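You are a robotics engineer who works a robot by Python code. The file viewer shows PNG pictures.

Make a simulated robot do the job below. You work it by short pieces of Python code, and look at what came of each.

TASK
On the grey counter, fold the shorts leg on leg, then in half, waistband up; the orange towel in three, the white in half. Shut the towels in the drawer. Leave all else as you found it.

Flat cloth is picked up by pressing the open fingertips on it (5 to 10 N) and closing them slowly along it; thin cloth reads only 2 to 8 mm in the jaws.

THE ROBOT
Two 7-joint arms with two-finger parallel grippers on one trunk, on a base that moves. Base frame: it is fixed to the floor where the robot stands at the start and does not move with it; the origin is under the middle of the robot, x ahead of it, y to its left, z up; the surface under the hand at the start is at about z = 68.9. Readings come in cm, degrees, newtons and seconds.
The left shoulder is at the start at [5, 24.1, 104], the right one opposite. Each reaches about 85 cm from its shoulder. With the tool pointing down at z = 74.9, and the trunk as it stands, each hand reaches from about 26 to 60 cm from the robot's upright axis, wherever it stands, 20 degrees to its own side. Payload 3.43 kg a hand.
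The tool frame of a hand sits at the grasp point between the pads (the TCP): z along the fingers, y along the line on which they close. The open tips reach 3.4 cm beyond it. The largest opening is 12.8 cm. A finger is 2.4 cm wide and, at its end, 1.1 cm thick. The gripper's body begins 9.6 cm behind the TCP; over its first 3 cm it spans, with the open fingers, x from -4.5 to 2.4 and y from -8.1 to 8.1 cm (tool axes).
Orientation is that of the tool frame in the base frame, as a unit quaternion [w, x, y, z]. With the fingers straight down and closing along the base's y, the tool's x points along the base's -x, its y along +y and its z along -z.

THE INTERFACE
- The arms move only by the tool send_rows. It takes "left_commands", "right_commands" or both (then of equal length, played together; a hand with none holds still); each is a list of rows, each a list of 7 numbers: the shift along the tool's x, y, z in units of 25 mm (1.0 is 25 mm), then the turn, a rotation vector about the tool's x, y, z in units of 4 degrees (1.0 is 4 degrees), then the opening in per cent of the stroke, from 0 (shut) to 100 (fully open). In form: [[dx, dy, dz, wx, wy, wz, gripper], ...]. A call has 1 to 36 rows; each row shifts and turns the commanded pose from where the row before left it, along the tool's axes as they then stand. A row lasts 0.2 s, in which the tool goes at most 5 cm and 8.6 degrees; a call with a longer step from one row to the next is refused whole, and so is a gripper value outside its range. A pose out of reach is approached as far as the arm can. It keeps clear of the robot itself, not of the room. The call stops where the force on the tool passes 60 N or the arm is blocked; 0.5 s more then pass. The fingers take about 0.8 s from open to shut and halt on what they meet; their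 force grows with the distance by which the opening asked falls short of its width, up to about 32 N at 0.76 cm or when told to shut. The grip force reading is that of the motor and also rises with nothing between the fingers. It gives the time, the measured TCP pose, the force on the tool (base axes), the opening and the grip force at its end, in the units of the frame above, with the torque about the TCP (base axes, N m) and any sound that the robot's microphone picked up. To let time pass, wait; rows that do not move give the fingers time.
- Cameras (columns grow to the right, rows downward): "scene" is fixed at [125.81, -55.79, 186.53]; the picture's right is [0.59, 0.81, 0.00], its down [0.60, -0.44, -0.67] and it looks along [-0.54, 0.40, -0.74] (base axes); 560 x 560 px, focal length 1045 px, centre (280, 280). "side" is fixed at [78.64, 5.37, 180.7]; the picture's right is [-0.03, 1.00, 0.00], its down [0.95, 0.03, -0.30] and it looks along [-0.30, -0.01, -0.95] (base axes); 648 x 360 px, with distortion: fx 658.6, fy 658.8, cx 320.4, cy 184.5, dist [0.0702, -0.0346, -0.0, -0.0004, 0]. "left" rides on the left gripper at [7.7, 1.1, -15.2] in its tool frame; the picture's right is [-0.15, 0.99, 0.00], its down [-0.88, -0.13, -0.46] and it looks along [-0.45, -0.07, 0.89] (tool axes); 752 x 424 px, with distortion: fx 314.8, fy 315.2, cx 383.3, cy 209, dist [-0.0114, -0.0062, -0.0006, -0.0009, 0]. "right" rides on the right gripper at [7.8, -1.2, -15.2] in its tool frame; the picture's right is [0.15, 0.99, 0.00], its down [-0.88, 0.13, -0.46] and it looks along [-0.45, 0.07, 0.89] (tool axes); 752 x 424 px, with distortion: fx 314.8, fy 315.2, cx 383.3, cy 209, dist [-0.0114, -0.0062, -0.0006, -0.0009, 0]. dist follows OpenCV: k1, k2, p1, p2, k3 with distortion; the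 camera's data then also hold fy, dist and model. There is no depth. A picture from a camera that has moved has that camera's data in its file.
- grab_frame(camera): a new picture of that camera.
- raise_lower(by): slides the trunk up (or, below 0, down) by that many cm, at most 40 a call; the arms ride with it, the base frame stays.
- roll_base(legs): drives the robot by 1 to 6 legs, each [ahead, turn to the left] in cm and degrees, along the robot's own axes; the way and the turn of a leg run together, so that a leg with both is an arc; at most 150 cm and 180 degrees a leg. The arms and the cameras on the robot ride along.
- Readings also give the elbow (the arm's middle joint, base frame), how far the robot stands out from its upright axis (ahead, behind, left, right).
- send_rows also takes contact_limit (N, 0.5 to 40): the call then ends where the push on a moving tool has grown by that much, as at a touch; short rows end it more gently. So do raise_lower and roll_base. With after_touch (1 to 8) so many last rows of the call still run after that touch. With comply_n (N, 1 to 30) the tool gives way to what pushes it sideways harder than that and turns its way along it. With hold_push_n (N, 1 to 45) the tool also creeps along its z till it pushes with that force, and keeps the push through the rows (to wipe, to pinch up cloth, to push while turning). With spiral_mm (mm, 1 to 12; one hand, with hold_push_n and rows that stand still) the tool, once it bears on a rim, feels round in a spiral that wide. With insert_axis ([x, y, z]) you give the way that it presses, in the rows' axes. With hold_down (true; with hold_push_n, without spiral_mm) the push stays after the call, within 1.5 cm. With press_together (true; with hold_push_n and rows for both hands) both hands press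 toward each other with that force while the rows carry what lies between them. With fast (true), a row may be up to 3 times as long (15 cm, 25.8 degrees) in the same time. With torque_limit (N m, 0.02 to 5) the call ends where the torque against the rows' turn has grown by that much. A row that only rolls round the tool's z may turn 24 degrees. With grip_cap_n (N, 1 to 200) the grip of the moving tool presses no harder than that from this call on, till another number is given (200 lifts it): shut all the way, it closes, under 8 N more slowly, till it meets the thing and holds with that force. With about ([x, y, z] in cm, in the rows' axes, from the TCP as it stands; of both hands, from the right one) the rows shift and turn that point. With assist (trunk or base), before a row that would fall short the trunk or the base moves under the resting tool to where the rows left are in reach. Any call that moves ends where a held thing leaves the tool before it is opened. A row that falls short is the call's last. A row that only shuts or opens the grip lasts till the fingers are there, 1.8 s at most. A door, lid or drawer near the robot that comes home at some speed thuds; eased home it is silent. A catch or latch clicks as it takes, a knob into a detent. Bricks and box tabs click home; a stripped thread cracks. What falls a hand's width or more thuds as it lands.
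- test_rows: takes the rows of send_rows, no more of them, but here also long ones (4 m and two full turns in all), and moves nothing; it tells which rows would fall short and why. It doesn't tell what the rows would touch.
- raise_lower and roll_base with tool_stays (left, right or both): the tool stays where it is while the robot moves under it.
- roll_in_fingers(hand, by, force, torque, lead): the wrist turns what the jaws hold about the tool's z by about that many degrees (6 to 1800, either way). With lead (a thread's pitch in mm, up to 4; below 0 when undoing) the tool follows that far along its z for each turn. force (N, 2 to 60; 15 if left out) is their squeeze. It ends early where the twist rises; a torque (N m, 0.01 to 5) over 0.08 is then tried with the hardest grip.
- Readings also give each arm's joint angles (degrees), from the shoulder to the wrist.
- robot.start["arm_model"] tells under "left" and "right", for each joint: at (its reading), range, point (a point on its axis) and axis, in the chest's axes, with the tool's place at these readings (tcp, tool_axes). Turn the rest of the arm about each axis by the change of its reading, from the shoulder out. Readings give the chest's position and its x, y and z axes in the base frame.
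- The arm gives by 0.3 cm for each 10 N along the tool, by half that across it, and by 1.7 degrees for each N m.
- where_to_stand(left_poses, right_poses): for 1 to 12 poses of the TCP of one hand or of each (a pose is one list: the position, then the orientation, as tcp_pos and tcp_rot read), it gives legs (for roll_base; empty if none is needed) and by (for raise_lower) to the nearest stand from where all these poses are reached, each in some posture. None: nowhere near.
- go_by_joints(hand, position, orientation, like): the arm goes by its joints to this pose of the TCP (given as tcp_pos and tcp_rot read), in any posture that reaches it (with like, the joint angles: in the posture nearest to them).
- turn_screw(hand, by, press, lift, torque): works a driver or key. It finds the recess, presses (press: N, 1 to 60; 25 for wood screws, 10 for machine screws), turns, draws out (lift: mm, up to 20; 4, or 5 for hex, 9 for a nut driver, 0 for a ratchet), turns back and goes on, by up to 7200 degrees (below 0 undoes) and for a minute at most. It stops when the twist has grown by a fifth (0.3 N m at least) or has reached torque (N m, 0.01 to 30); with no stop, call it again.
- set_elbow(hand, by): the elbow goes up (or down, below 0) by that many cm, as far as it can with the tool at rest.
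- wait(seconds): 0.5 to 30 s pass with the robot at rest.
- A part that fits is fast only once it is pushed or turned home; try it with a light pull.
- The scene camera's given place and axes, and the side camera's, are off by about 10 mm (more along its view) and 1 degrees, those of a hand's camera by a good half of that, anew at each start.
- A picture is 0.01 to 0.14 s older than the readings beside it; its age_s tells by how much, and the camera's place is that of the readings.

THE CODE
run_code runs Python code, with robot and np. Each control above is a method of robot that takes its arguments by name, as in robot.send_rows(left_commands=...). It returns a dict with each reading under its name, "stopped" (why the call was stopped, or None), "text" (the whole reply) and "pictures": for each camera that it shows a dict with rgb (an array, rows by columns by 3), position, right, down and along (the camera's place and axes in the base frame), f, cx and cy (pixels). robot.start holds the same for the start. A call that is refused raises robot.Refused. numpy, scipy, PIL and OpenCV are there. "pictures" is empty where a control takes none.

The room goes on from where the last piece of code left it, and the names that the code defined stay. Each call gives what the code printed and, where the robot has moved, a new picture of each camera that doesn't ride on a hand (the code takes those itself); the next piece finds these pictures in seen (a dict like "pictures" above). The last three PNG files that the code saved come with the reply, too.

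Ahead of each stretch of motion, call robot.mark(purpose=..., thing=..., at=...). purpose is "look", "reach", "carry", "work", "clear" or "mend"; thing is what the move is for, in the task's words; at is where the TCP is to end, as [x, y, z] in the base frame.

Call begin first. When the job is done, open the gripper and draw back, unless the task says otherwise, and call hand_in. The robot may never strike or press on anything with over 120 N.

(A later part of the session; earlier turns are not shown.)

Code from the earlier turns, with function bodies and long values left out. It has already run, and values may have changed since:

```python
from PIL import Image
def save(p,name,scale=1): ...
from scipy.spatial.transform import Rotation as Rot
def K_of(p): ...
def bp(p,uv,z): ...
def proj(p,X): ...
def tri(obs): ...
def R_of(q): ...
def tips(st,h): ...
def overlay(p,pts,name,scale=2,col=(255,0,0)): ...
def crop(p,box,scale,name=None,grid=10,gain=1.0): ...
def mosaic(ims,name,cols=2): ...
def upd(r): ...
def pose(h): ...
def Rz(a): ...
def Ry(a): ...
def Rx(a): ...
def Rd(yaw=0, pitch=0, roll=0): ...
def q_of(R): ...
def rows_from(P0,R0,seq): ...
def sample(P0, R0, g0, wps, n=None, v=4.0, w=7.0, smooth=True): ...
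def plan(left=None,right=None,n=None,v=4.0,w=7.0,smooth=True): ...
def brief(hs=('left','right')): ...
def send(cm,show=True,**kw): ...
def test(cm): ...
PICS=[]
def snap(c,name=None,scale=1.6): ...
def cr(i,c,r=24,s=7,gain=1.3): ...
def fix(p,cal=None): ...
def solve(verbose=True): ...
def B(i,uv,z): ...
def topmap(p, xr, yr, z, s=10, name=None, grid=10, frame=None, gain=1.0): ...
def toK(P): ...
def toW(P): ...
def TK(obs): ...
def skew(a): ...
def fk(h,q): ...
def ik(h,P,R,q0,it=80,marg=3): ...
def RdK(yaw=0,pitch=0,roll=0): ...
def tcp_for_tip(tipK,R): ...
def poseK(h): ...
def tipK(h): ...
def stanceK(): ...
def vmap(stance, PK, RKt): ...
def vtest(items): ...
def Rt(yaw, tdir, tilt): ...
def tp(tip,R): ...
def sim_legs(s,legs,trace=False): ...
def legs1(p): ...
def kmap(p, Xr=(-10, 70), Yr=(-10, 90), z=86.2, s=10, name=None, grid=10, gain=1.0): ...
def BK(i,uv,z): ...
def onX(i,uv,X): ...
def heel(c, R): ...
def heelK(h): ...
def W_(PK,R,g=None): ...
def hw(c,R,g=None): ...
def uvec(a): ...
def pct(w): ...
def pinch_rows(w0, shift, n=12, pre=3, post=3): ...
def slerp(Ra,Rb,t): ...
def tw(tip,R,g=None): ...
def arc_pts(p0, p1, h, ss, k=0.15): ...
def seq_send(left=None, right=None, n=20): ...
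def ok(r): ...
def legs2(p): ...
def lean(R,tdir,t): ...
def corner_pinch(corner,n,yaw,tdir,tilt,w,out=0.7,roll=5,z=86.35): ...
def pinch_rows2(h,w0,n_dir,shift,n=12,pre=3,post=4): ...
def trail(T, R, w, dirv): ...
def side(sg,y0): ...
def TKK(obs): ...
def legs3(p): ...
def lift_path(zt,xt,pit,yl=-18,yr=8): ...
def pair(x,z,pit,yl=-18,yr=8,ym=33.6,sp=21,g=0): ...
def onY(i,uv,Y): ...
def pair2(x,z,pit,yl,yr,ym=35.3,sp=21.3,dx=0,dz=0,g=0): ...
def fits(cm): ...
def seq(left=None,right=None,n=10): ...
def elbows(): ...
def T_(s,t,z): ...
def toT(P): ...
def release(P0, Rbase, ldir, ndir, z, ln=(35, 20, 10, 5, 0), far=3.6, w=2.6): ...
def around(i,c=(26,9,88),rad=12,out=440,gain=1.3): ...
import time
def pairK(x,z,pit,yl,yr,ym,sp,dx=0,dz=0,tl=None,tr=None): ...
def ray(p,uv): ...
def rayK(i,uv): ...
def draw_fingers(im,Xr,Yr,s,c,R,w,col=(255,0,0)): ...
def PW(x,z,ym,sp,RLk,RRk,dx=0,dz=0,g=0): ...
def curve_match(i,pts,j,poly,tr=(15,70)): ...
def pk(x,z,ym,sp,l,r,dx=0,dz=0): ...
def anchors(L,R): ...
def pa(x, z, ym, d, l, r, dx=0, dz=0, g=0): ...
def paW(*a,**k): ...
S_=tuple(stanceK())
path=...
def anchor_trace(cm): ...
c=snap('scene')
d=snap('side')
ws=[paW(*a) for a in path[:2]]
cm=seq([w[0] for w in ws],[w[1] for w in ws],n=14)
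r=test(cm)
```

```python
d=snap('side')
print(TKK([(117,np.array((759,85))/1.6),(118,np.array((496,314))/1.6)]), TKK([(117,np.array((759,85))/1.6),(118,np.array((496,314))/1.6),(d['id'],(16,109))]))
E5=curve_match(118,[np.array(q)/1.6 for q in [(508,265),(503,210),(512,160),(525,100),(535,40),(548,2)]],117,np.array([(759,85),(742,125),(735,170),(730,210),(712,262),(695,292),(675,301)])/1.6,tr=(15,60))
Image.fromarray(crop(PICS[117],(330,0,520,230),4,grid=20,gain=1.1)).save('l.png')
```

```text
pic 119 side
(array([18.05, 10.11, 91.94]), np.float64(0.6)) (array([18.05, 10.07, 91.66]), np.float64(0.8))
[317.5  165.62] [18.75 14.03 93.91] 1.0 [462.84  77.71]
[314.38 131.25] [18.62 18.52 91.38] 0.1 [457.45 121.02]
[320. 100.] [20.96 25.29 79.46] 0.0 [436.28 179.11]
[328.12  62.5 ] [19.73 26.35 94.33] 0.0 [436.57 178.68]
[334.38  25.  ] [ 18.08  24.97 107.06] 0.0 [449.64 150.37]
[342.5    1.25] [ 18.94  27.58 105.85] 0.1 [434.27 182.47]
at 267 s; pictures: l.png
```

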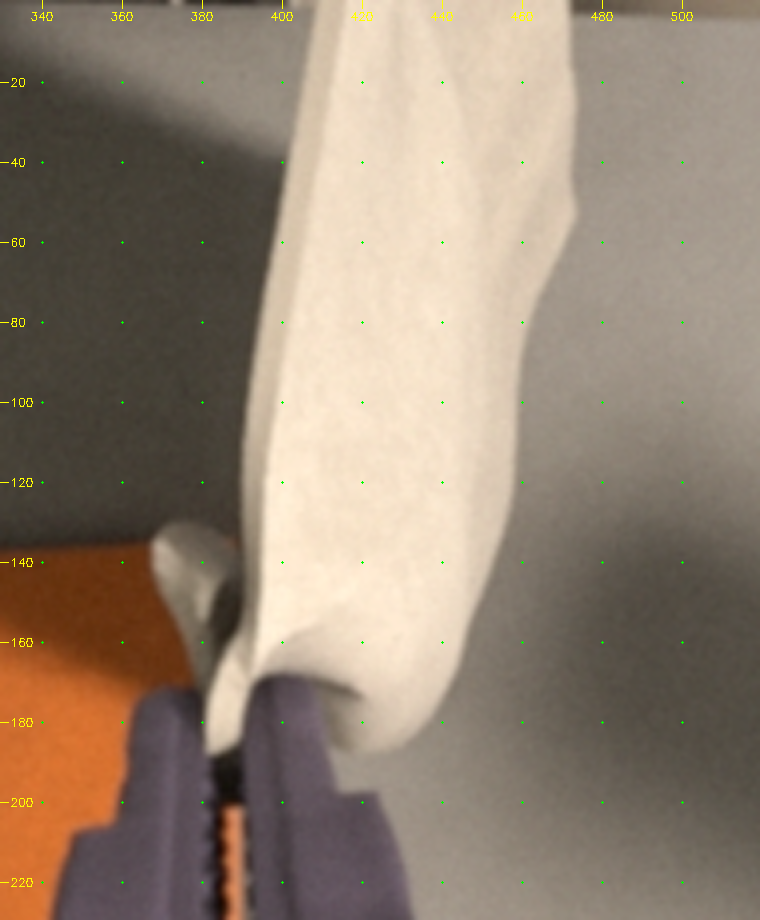

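```python
path=[((26.5,112.5,18.5,16.2,(108,-50,33),(-88,35,38)),{}),((24.5,107.5,18,16.2,(112,-50,32),(-84,38,36)),{}),((17,99.5,16.8,16.2,(120,-50,29),(-72,45,32)),dict(dx=0.4)),((9,92.7,15.6,16.2,(128,-48,27),(-58,47,29)),dict(dx=0.8)),((1.6,88.3,14.6,16.2,(135,-45,25),(-47,45,28)),dict(dx=1.1,dz=-0.2))]
ws=[paW(*a,**k) for a,k in path]
cm=seq([w[0] for w in ws],[w[1] for w in ws],n=24)
r=test(cm);print(anchor_trace(cm))
L,R=pa(*path[-1][0],**path[-1][1])
def lowest(P,R,w=0.4):
    return min((P+R@np.array([a,b,3.4]))[2] for a in(-1.2,1.2) for b in(-w/2-1.1,w/2+1.1))
print(lowest(*L),lowest(*R),L[0]+3.4*L[1][:,2],R[0]+3.4*R[1][:,2])
for a,k in path[:2]:
    P,R_=pa(*a,**k)[1]
    print([np.round(P+R_@np.array([x,y,z]),1).tolist() for x in(-4.5,2.4) for y in(-8.1,8.1) for z in(-9.6,)])
```

```text
24 rows: every row is in reach
[np.float64(16.2), np.float64(16.2), np.float64(16.2), np.float64(16.2), np.float64(16.2), np.float64(16.2), np.float64(16.2), np.float64(16.2), np.float64(16.2), np.float64(16.2), np.float64(16.2), np.float64(16.2), np.float64(16.2), np.float64(16.2), np.float64(16.2), np.float64(16.2), np.float64(16.2), np.float64(16.2), np.float64(16.2), np.float64(16.2), np.float64(16.2), np.float64(16.2), np.float64(16.2), np.float64(16.2)]
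86.56066994219299 87.27414686499763 [ 1.07 23.23 87.07] [ 3.59  5.69 87.9 ]
[[13.9, 1.1, 116.5], [27.7, 0.0, 124.9], [13.0, 7.5, 118.8], [26.8, 6.5, 127.2]]
[[12.6, -0.1, 112.0], [26.6, -0.0, 120.1], [11.3, 6.3, 114.2], [25.4, 6.4, 122.3]]
at 267 s; pictures: scene, side
```

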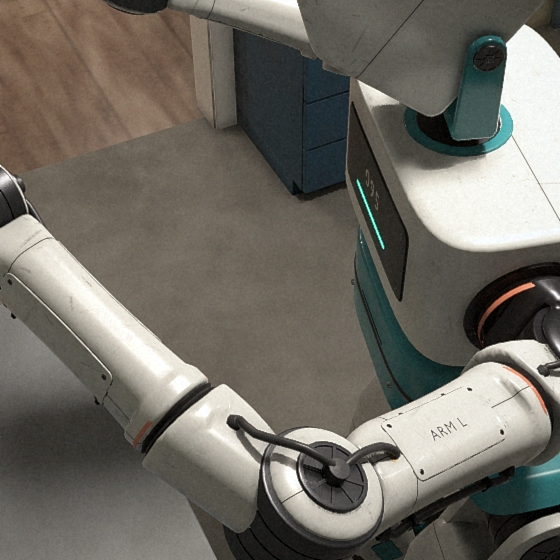

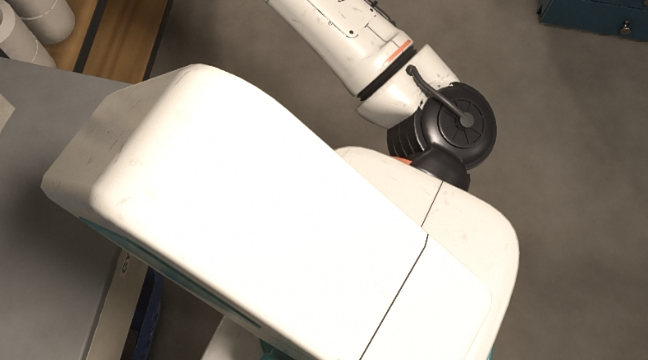

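```python
cm=seq([w[0] for w in ws[:3]],[w[1] for w in ws[:3]],n=15)
r=test(cm)
if ok(r):
    robot.mark(purpose='work',thing='white towel',at=ws[-1][0][0].tolist())
    send(cm)
    a=snap('left','l.png');b=snap('right','r.png')
    print(tipK('left'),tipK('right'))
```

```text
15 rows: every row is in reach
left P [ 57.45 -40.95 101.19] z [-0.42 -0.24 -0.87] y [-0.35  0.93 -0.09] F [-2.6, 1.9, 2.5] w 0.38 gf 32.1 elb [97.5, -34.5, 121.4] J [102.2, 31.4, -94.6, 98.9, -95.8, 65.8, 25.1]
right P [ 37.24 -38.07 102.01] z [ 0.31 -0.43 -0.85] y [ 0.06 -0.88  0.46] F [-1.5, -1.1, 1.3] w 0.46 gf 3.9 elb [25.3, 1.2, 116.8] J [91.7, 38.8, -80.8, 77.2, -78.8, 71.0, -85.7]
t 270.7 base [76.31, 10.99, -115.2] chest [76.19, 10.79, 115.75] stopped None
pic 120 left
pic 121 right
[16.77 25.52 98.22] [17.81  7.68 99.11]
at 271 s; pictures: scene, side, l.png, r.png
```

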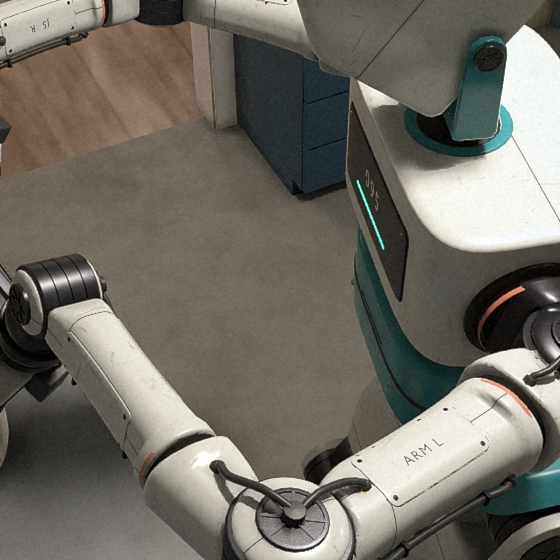

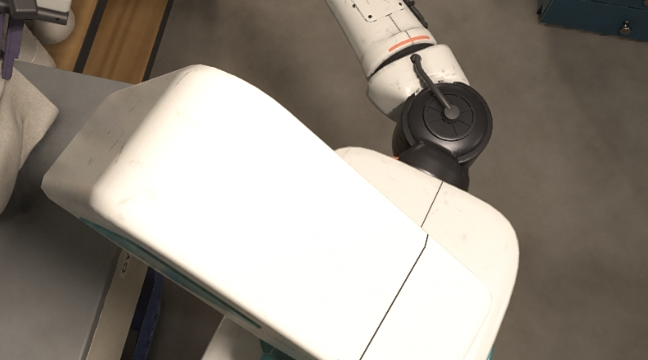

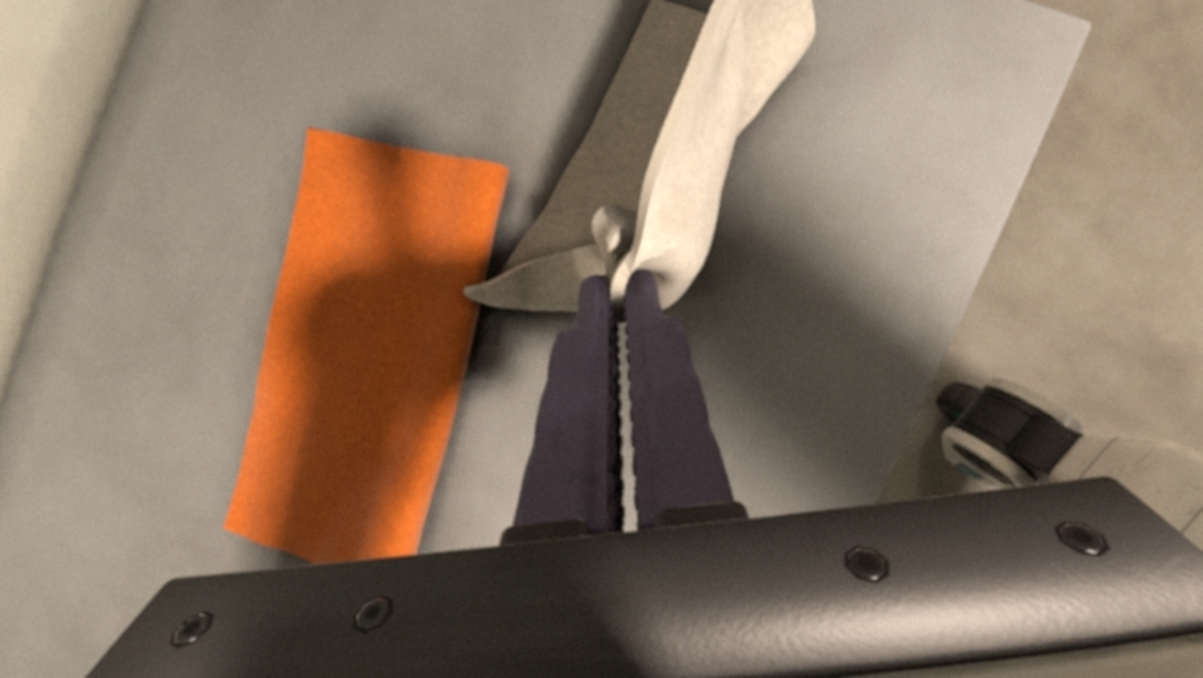

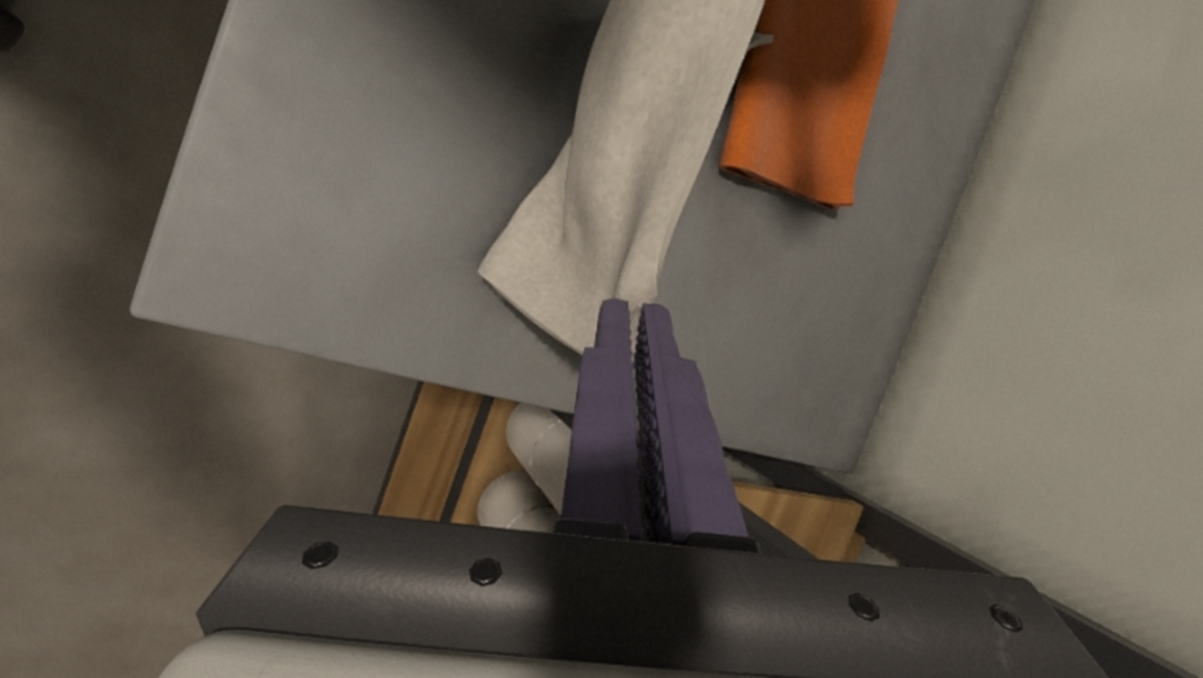

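```python
print('BL',TKK([(120,np.array((465,291))/1.6),(121,np.array((772,40))/1.6)]))
print('kink',TKK([(120,np.array((815,22))/1.6),(121,np.array((480,272))/1.6)]))
for uv in [(655,0),(600,112),(545,212),(495,275),(480,303),(520,311),(570,313)]: print(uv,BK(120,np.array(uv)/1.6,86.3))
Image.fromarray(crop(PICS[120],(270,0,520,230),4,grid=20,gain=1.2)).save('l.png')
```

```text
BL (array([26.71, 28.39, 89.76]), np.float64(0.0))
kink (array([14.2 ,  7.64, 89.3 ]), np.float64(2.6))
(655, 0) [24.13  7.28 86.3 ]
(600, 112) [24.59 14.93 86.3 ]
(545, 212) [25.38 22.01 86.3 ]
(495, 275) [26.85 26.97 86.3 ]
(480, 303) [27.06 29.03 86.3 ]
(520, 311) [24.37 28.44 86.3 ]
(570, 313) [21.3  27.27 86.3 ]
at 271 s; pictures: l.png
```

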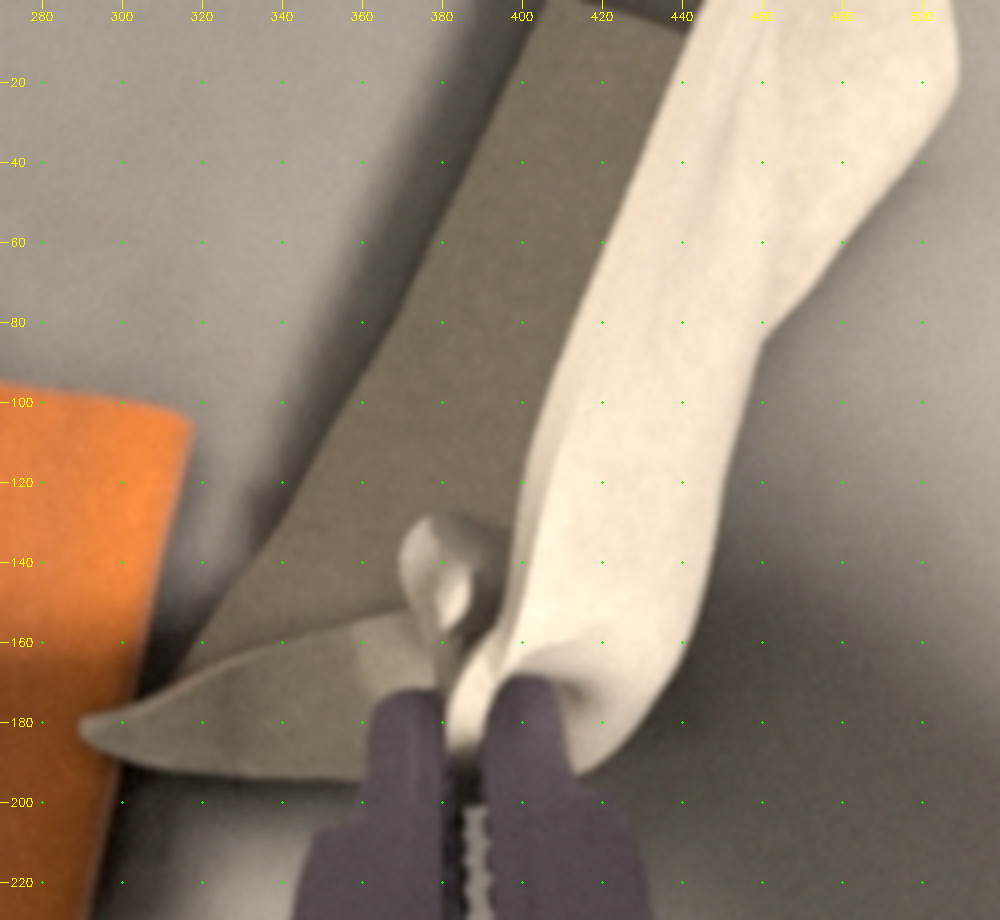

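```python
path2=[((9,93.2,17,16.3,(128,-48,27),(-58,47,29)),dict(dx=0.8,dz=-0.3)),((1.4,88.7,17,16.4,(135,-45,25),(-47,45,28)),dict(dx=1.3,dz=-0.7))]
ws=[paW(*a,**k) for a,k in path2]
cm=seq([w[0] for w in ws],[w[1] for w in ws],n=11)
r=test(cm)
if ok(r):
    robot.mark(purpose='work',thing='white towel',at=ws[-1][0][0].tolist())
    send(cm)
    a=snap('left','l.png');b=snap('right','r.png');c=snap('scene');d=snap('side')
    print(tipK('left'),tipK('right'))
```

```text
11 rows: every row is in reach
left P [ 60.25 -25.48  90.59] z [-0.34 -0.24 -0.91] y [-0.57  0.82 -0.  ] F [-0.1, 0.7, -0.9] w 0.38 gf 32.6 elb [93.7, -34.9, 117.9] J [95.0, 24.8, -102.6, 124.6, -116.8, 71.4, 75.7]
right P [ 40.29 -24.33  90.69] z [ 0.26 -0.39 -0.88] y [ 0.47 -0.75  0.47] F [0.0, -1.2, 1.0] w 0.46 gf 3.6 elb [21.6, 12.2, 113.3] J [81.5, 60.0, -87.8, 113.4, -92.6, 59.0, -95.1]
t 274.1 base [76.31, 10.99, -115.2] chest [76.19, 10.81, 115.78] stopped None
pic 122 left
pic 123 right
pic 124 scene
pic 125 side
[ 1.01 25.7  87.51] [ 3.65  7.99 87.69]
at 274 s; pictures: scene, side, l.png, r.png
```

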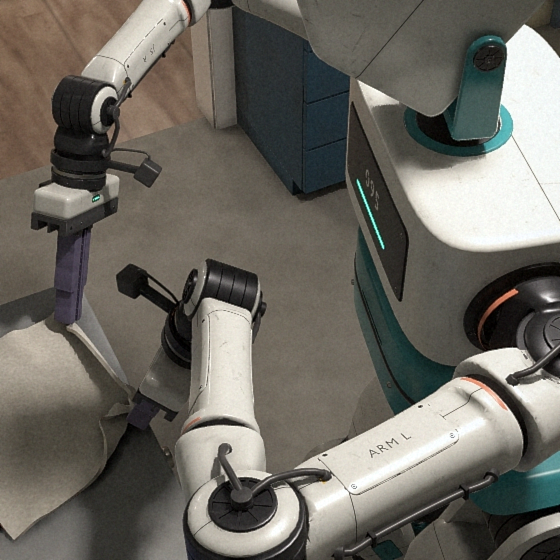

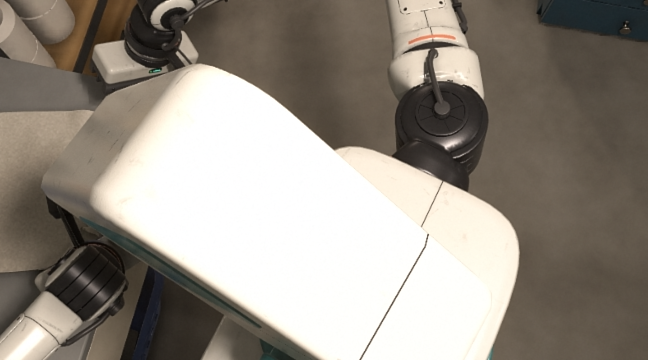

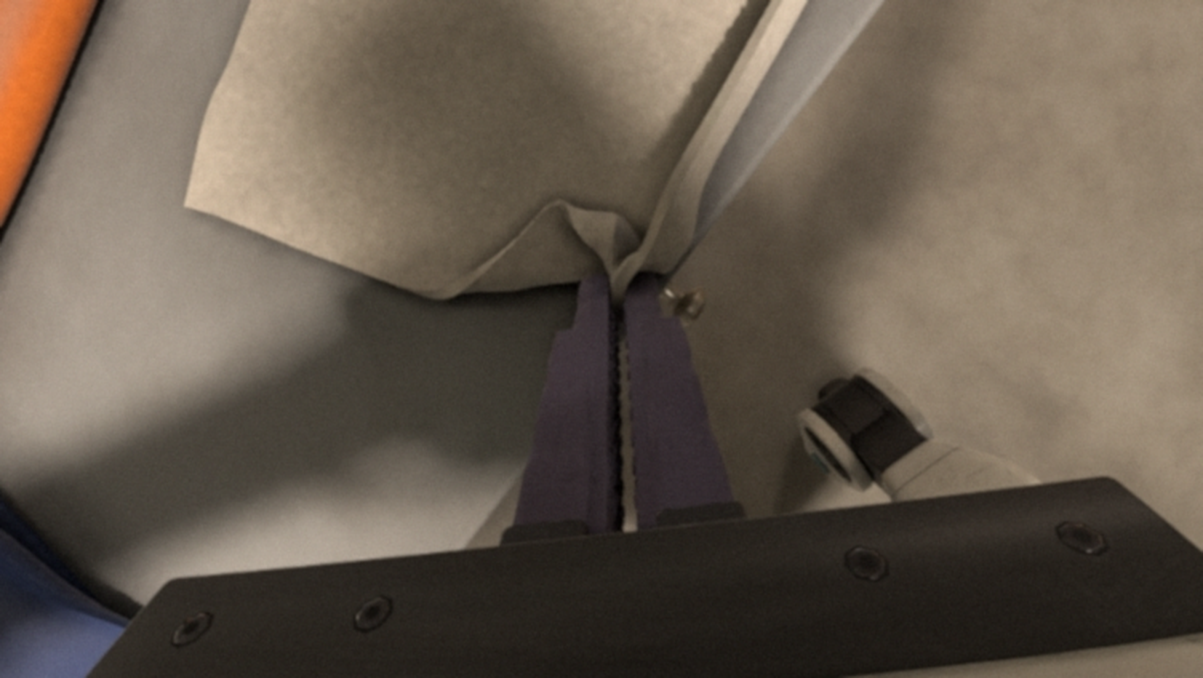

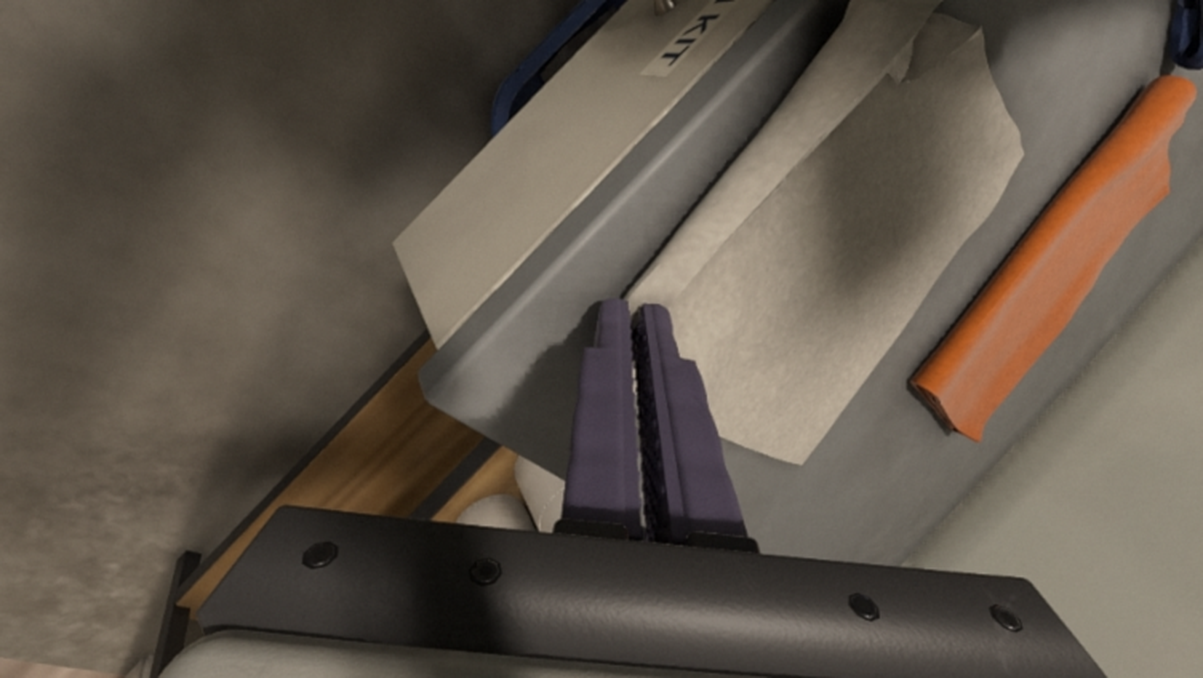

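```python
mosaic([kmap(PICS[i],(-6,32),(-2,38),86.3,17,None,2,1.3) for i in (122,123,124,125)],'m.png',2)
Image.fromarray(crop(PICS[122],(250,60,480,230),5,grid=10,gain=1.7)).save('l.png')
Image.fromarray(crop(PICS[124],(0,290,200,560),4,grid=20,gain=1.5)).save('a.png')
```

```text
at 274 s; pictures: m.png, l.png, a.png
```

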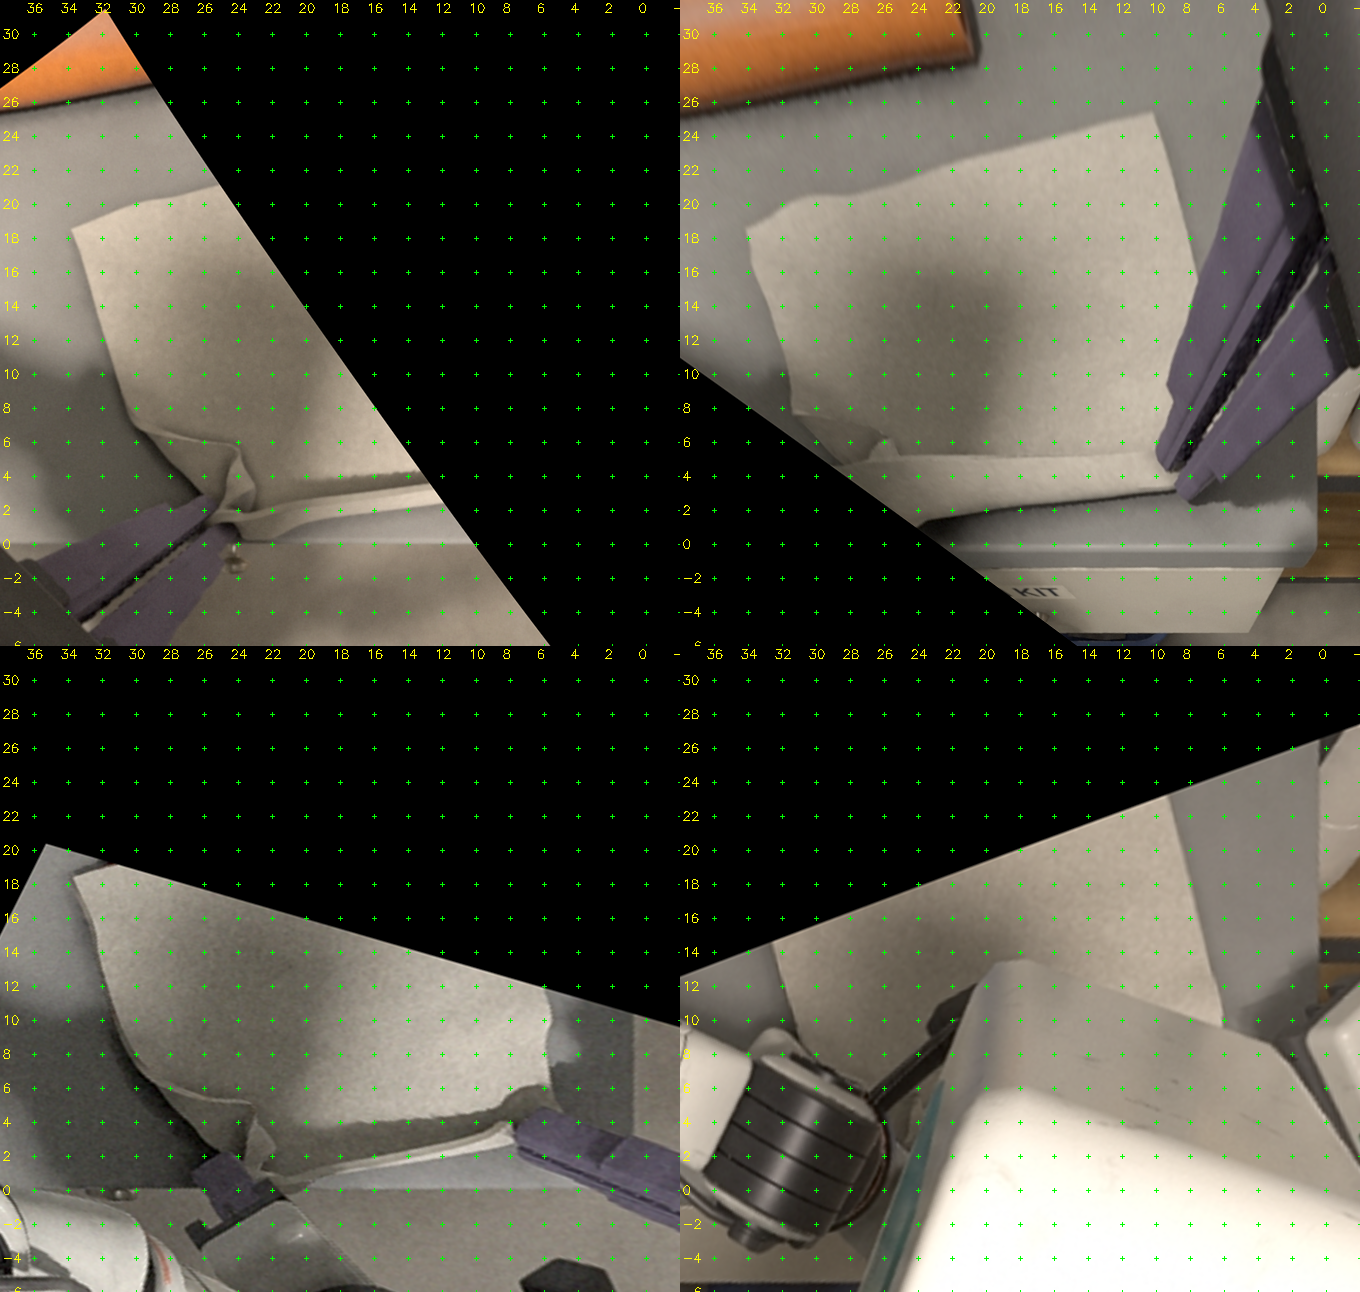

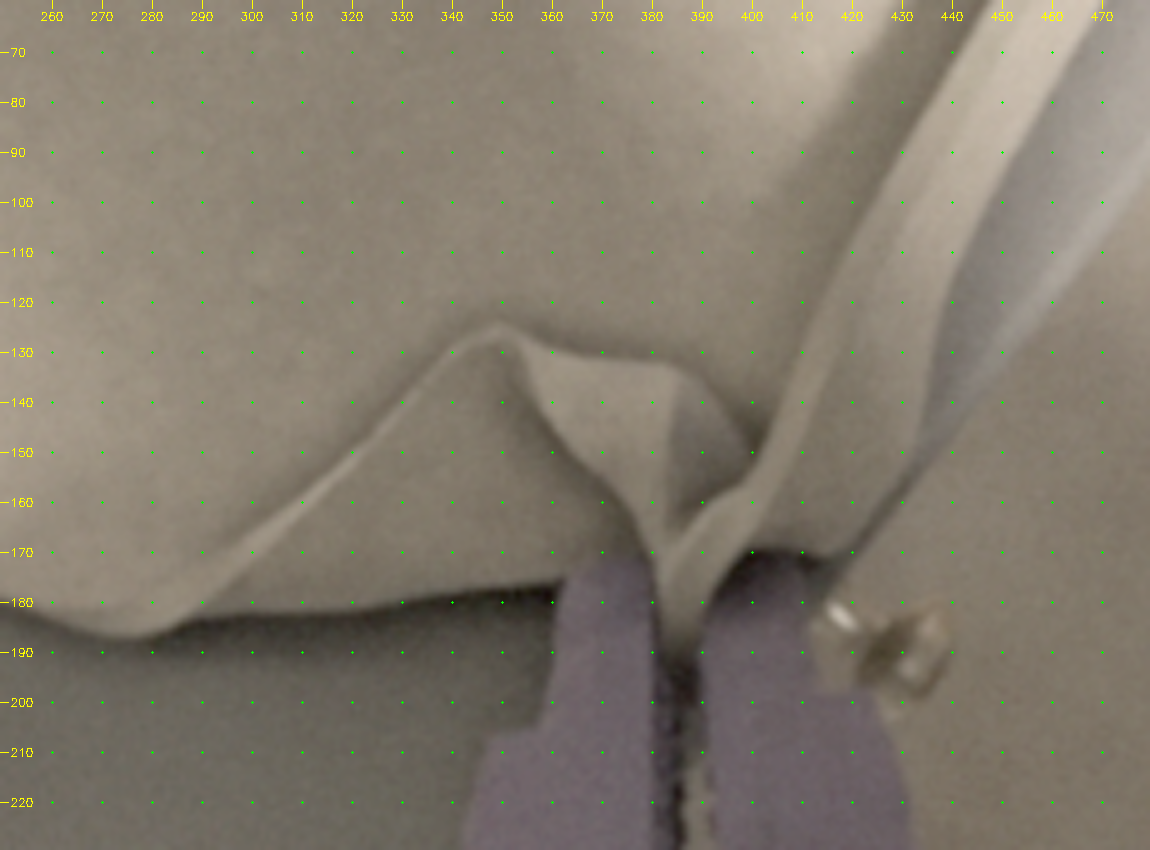

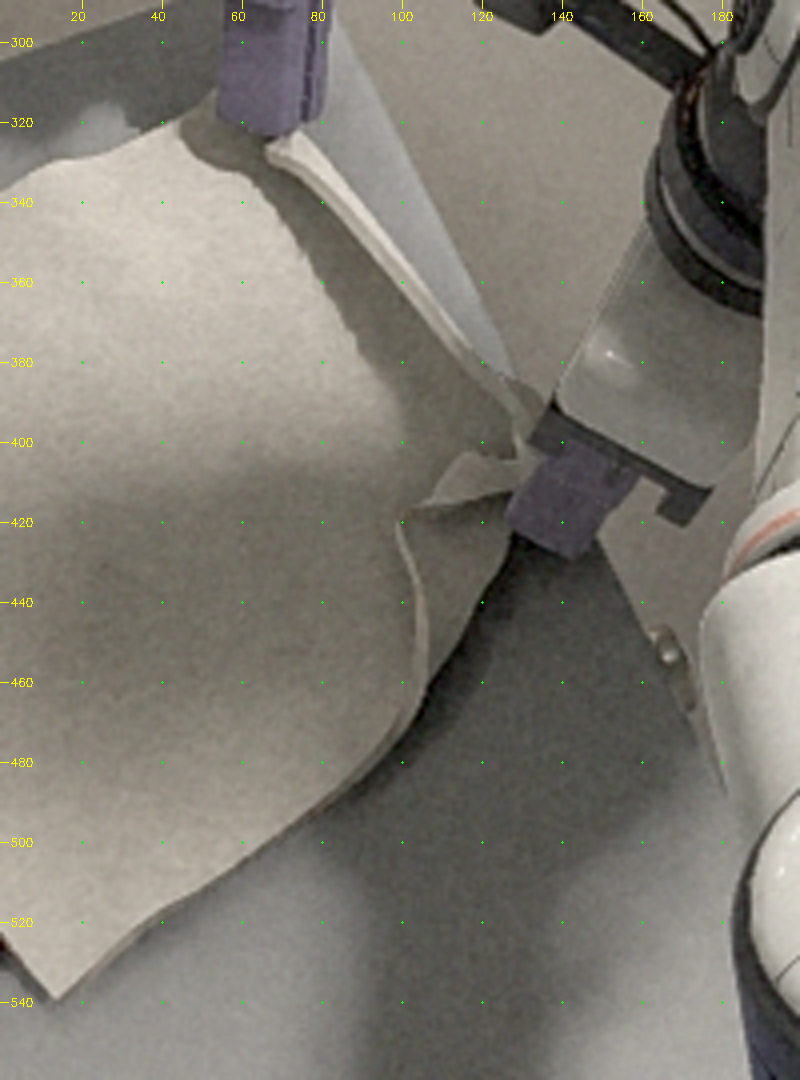

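```python
RLk=Rt(135,-45,20)
def la(p,R,g): return W_(np.array(p,float)-R@np.array([1.2,0,2.6]),R,g)
Lw=[la((-1,24.3,88.6),Rt(135,-45,23),0),la((-3.3,23.3,88.2),RLk,0),la((-3.6,23.3,88.1),RLk,pct(1.8)),la((-3.9,23.8,88.1),RLk,pct(3.0)),la((-4.6,25.5,88.8),Rt(132,-45,19),pct(3.4)),la((-4.5,27.5,91.5),Rt(127,-45,18),pct(3.8)),la((-2,30,97),Rt(120,-45,17),pct(4.4))]
Rw=[tw((3.6,7.6,87.6),Rt(-42,47,27),0),tw((3.5,7.3,87.5),Rt(-38,50,26),0)]+release((3.5,7.3),Rd(-34),52,58,86.7,ln=(26,20,10,5,0),far=3.6)
Rw[-1]=tw((3,3,95),Rt(-50,50,5),pct(4.2))
cm=seq(Lw,Rw,n=20)
r=test(cm);print(anchor_trace(cm)[:8])
```

```text
20 rows: every row is in reach
[np.float64(16.4), np.float64(16.4), np.float64(16.4), np.float64(16.4), np.float64(16.3), np.float64(16.4), np.float64(16.7), np.float64(17.0)]
at 274 s; pictures: scene, side
```

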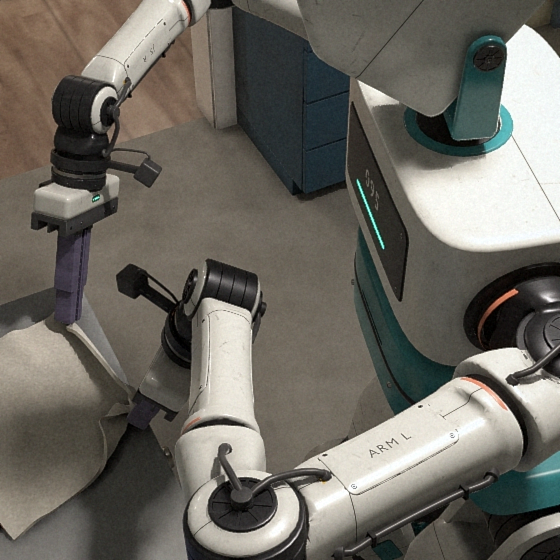

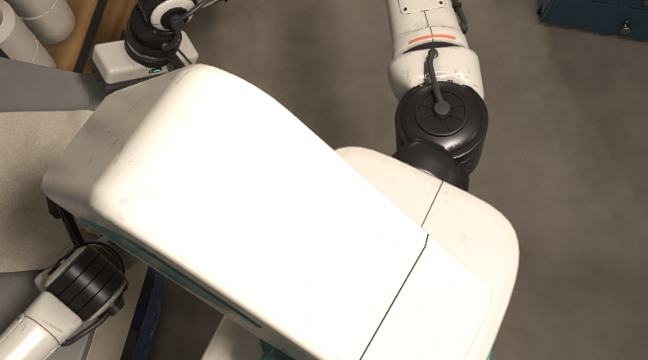

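```python
robot.mark(purpose='clear',thing='white towel',at=Lw[-1][0].tolist())
send(cm)
a=snap('left','l.png');b=snap('right','r.png');c=snap('scene');d=snap('side')
mosaic([kmap(PICS[i],(-8,32),(-2,38),86.3,16,None,2,1.3) for i in (a['id'],b['id'],c['id'],d['id'])],'m.png',2)
```

```text
left P [ 65.68 -23.33  99.1 ] z [-0.25 -0.16 -0.96] y [-0.34  0.94 -0.07] F [0.3, 1.9, -1.1] w 4.3 gf 0.1 elb [97.7, -34.2, 122.9] J [105.1, 31.6, -91.6, 129.8, -91.8, 79.9, 54.1]
right P [ 36.29 -23.84  98.43] z [ 0.05 -0.07 -1.  ] y [ 0.48 -0.87  0.09] F [0.2, -2.4, 1.5] w 4.27 gf 0.1 elb [23.4, 5.3, 118.2] J [95.6, 47.0, -86.6, 98.7, -84.2, 91.8, -92.2]
t 278.9 base [76.31, 10.99, -115.2] chest [76.19, 10.81, 115.83] stopped None
pic 126 left
pic 127 right
pic 128 scene
pic 129 side
at 279 s; pictures: scene, side, l.png, r.png, m.png
```

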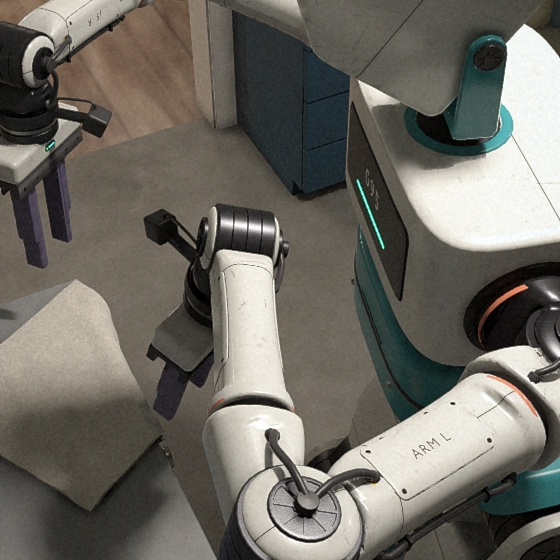

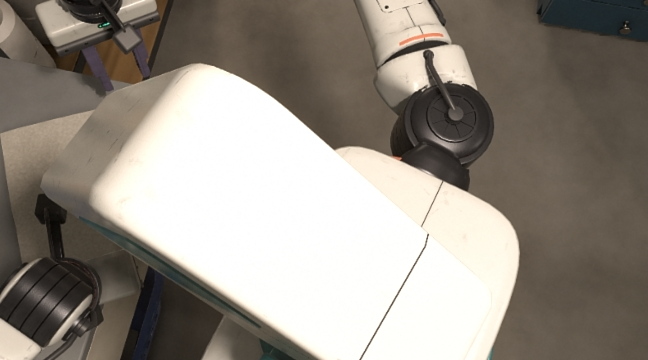

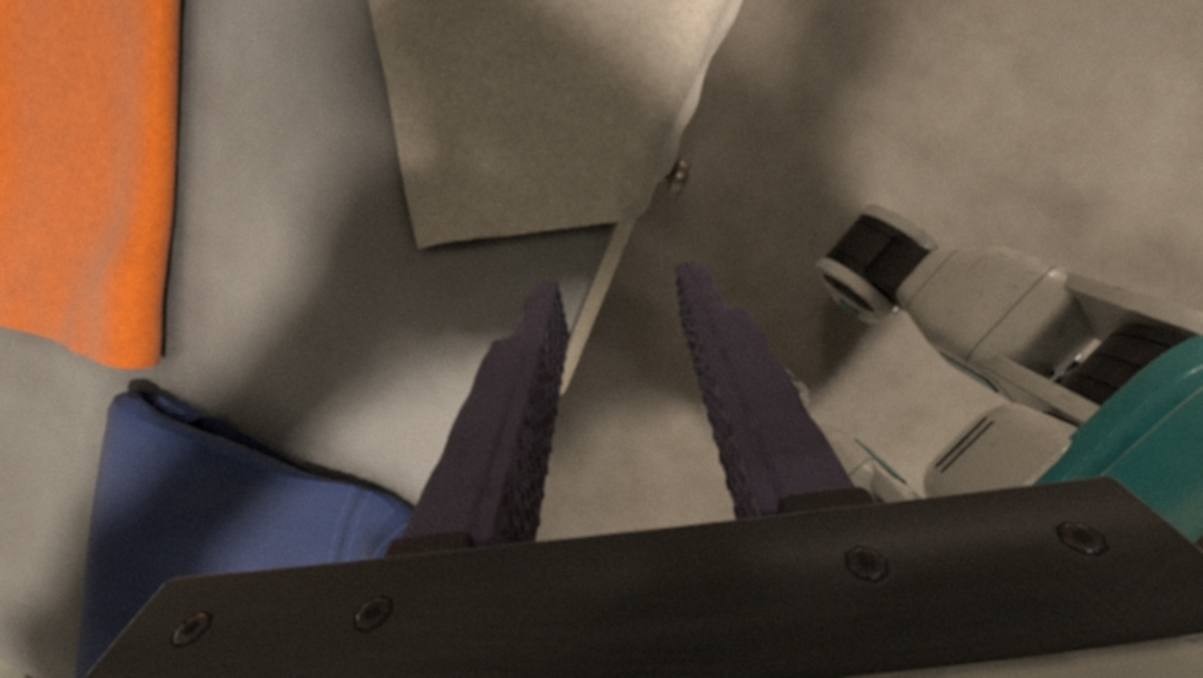

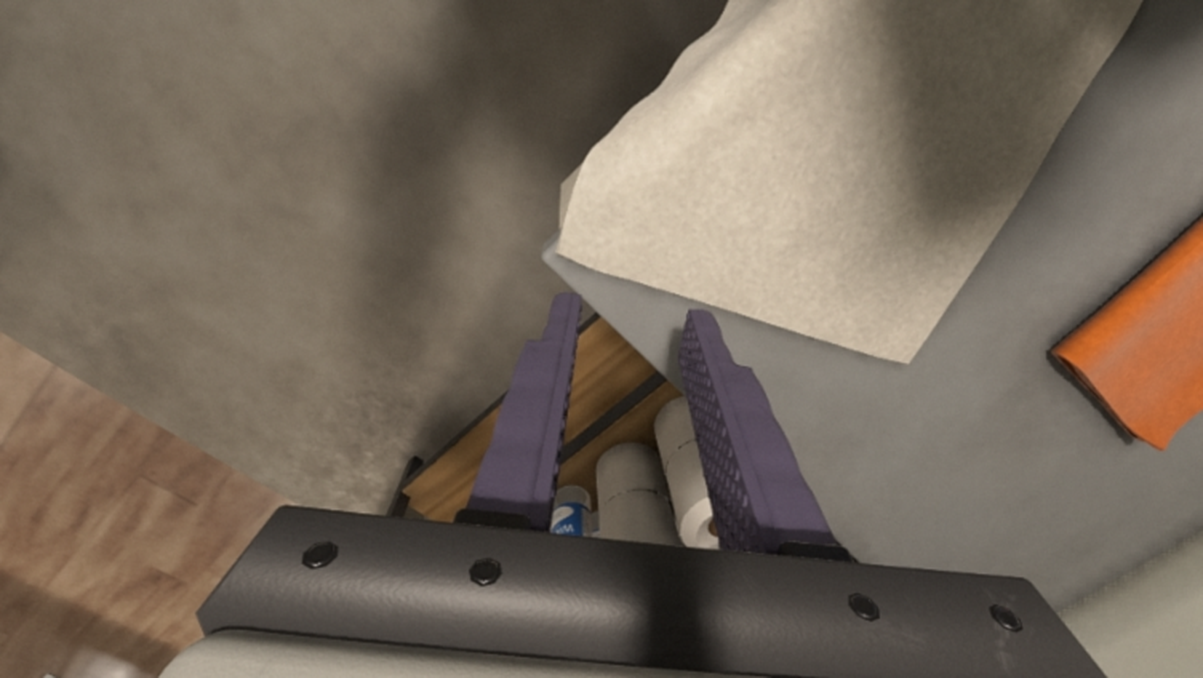

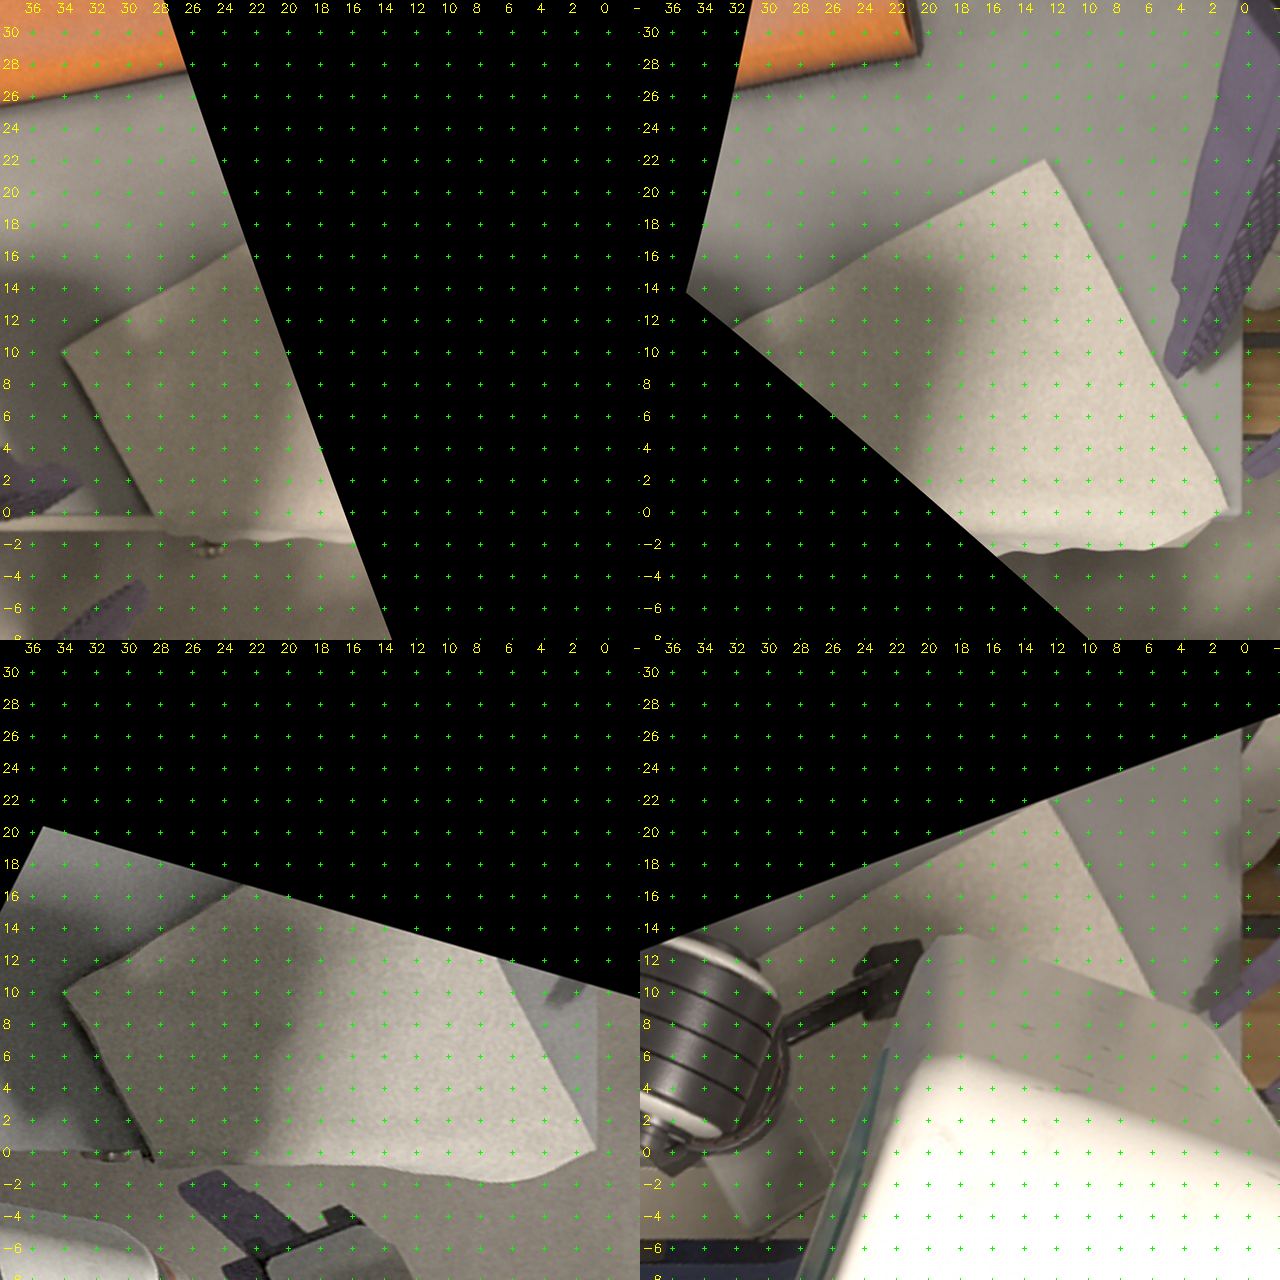

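```python
a=snap('left');b=snap('right');c=snap('scene');d=snap('side')
mosaic([cr(126,(265,150),24,9),cr(a['id'],(265,150),24,9),cr(127,(567,225),24,9),cr(b['id'],(567,225),24,9),cr(128,(92,510),24,9),cr(c['id'],(92,510),24,9)],'m.png',2)
Image.fromarray(crop(d,(0,100,200,360),4,grid=20,gain=1.5)).save('b.png')
```

```text
pic 130 left
pic 131 right
pic 132 scene
pic 133 side
at 279 s; pictures: m.png, b.png
```

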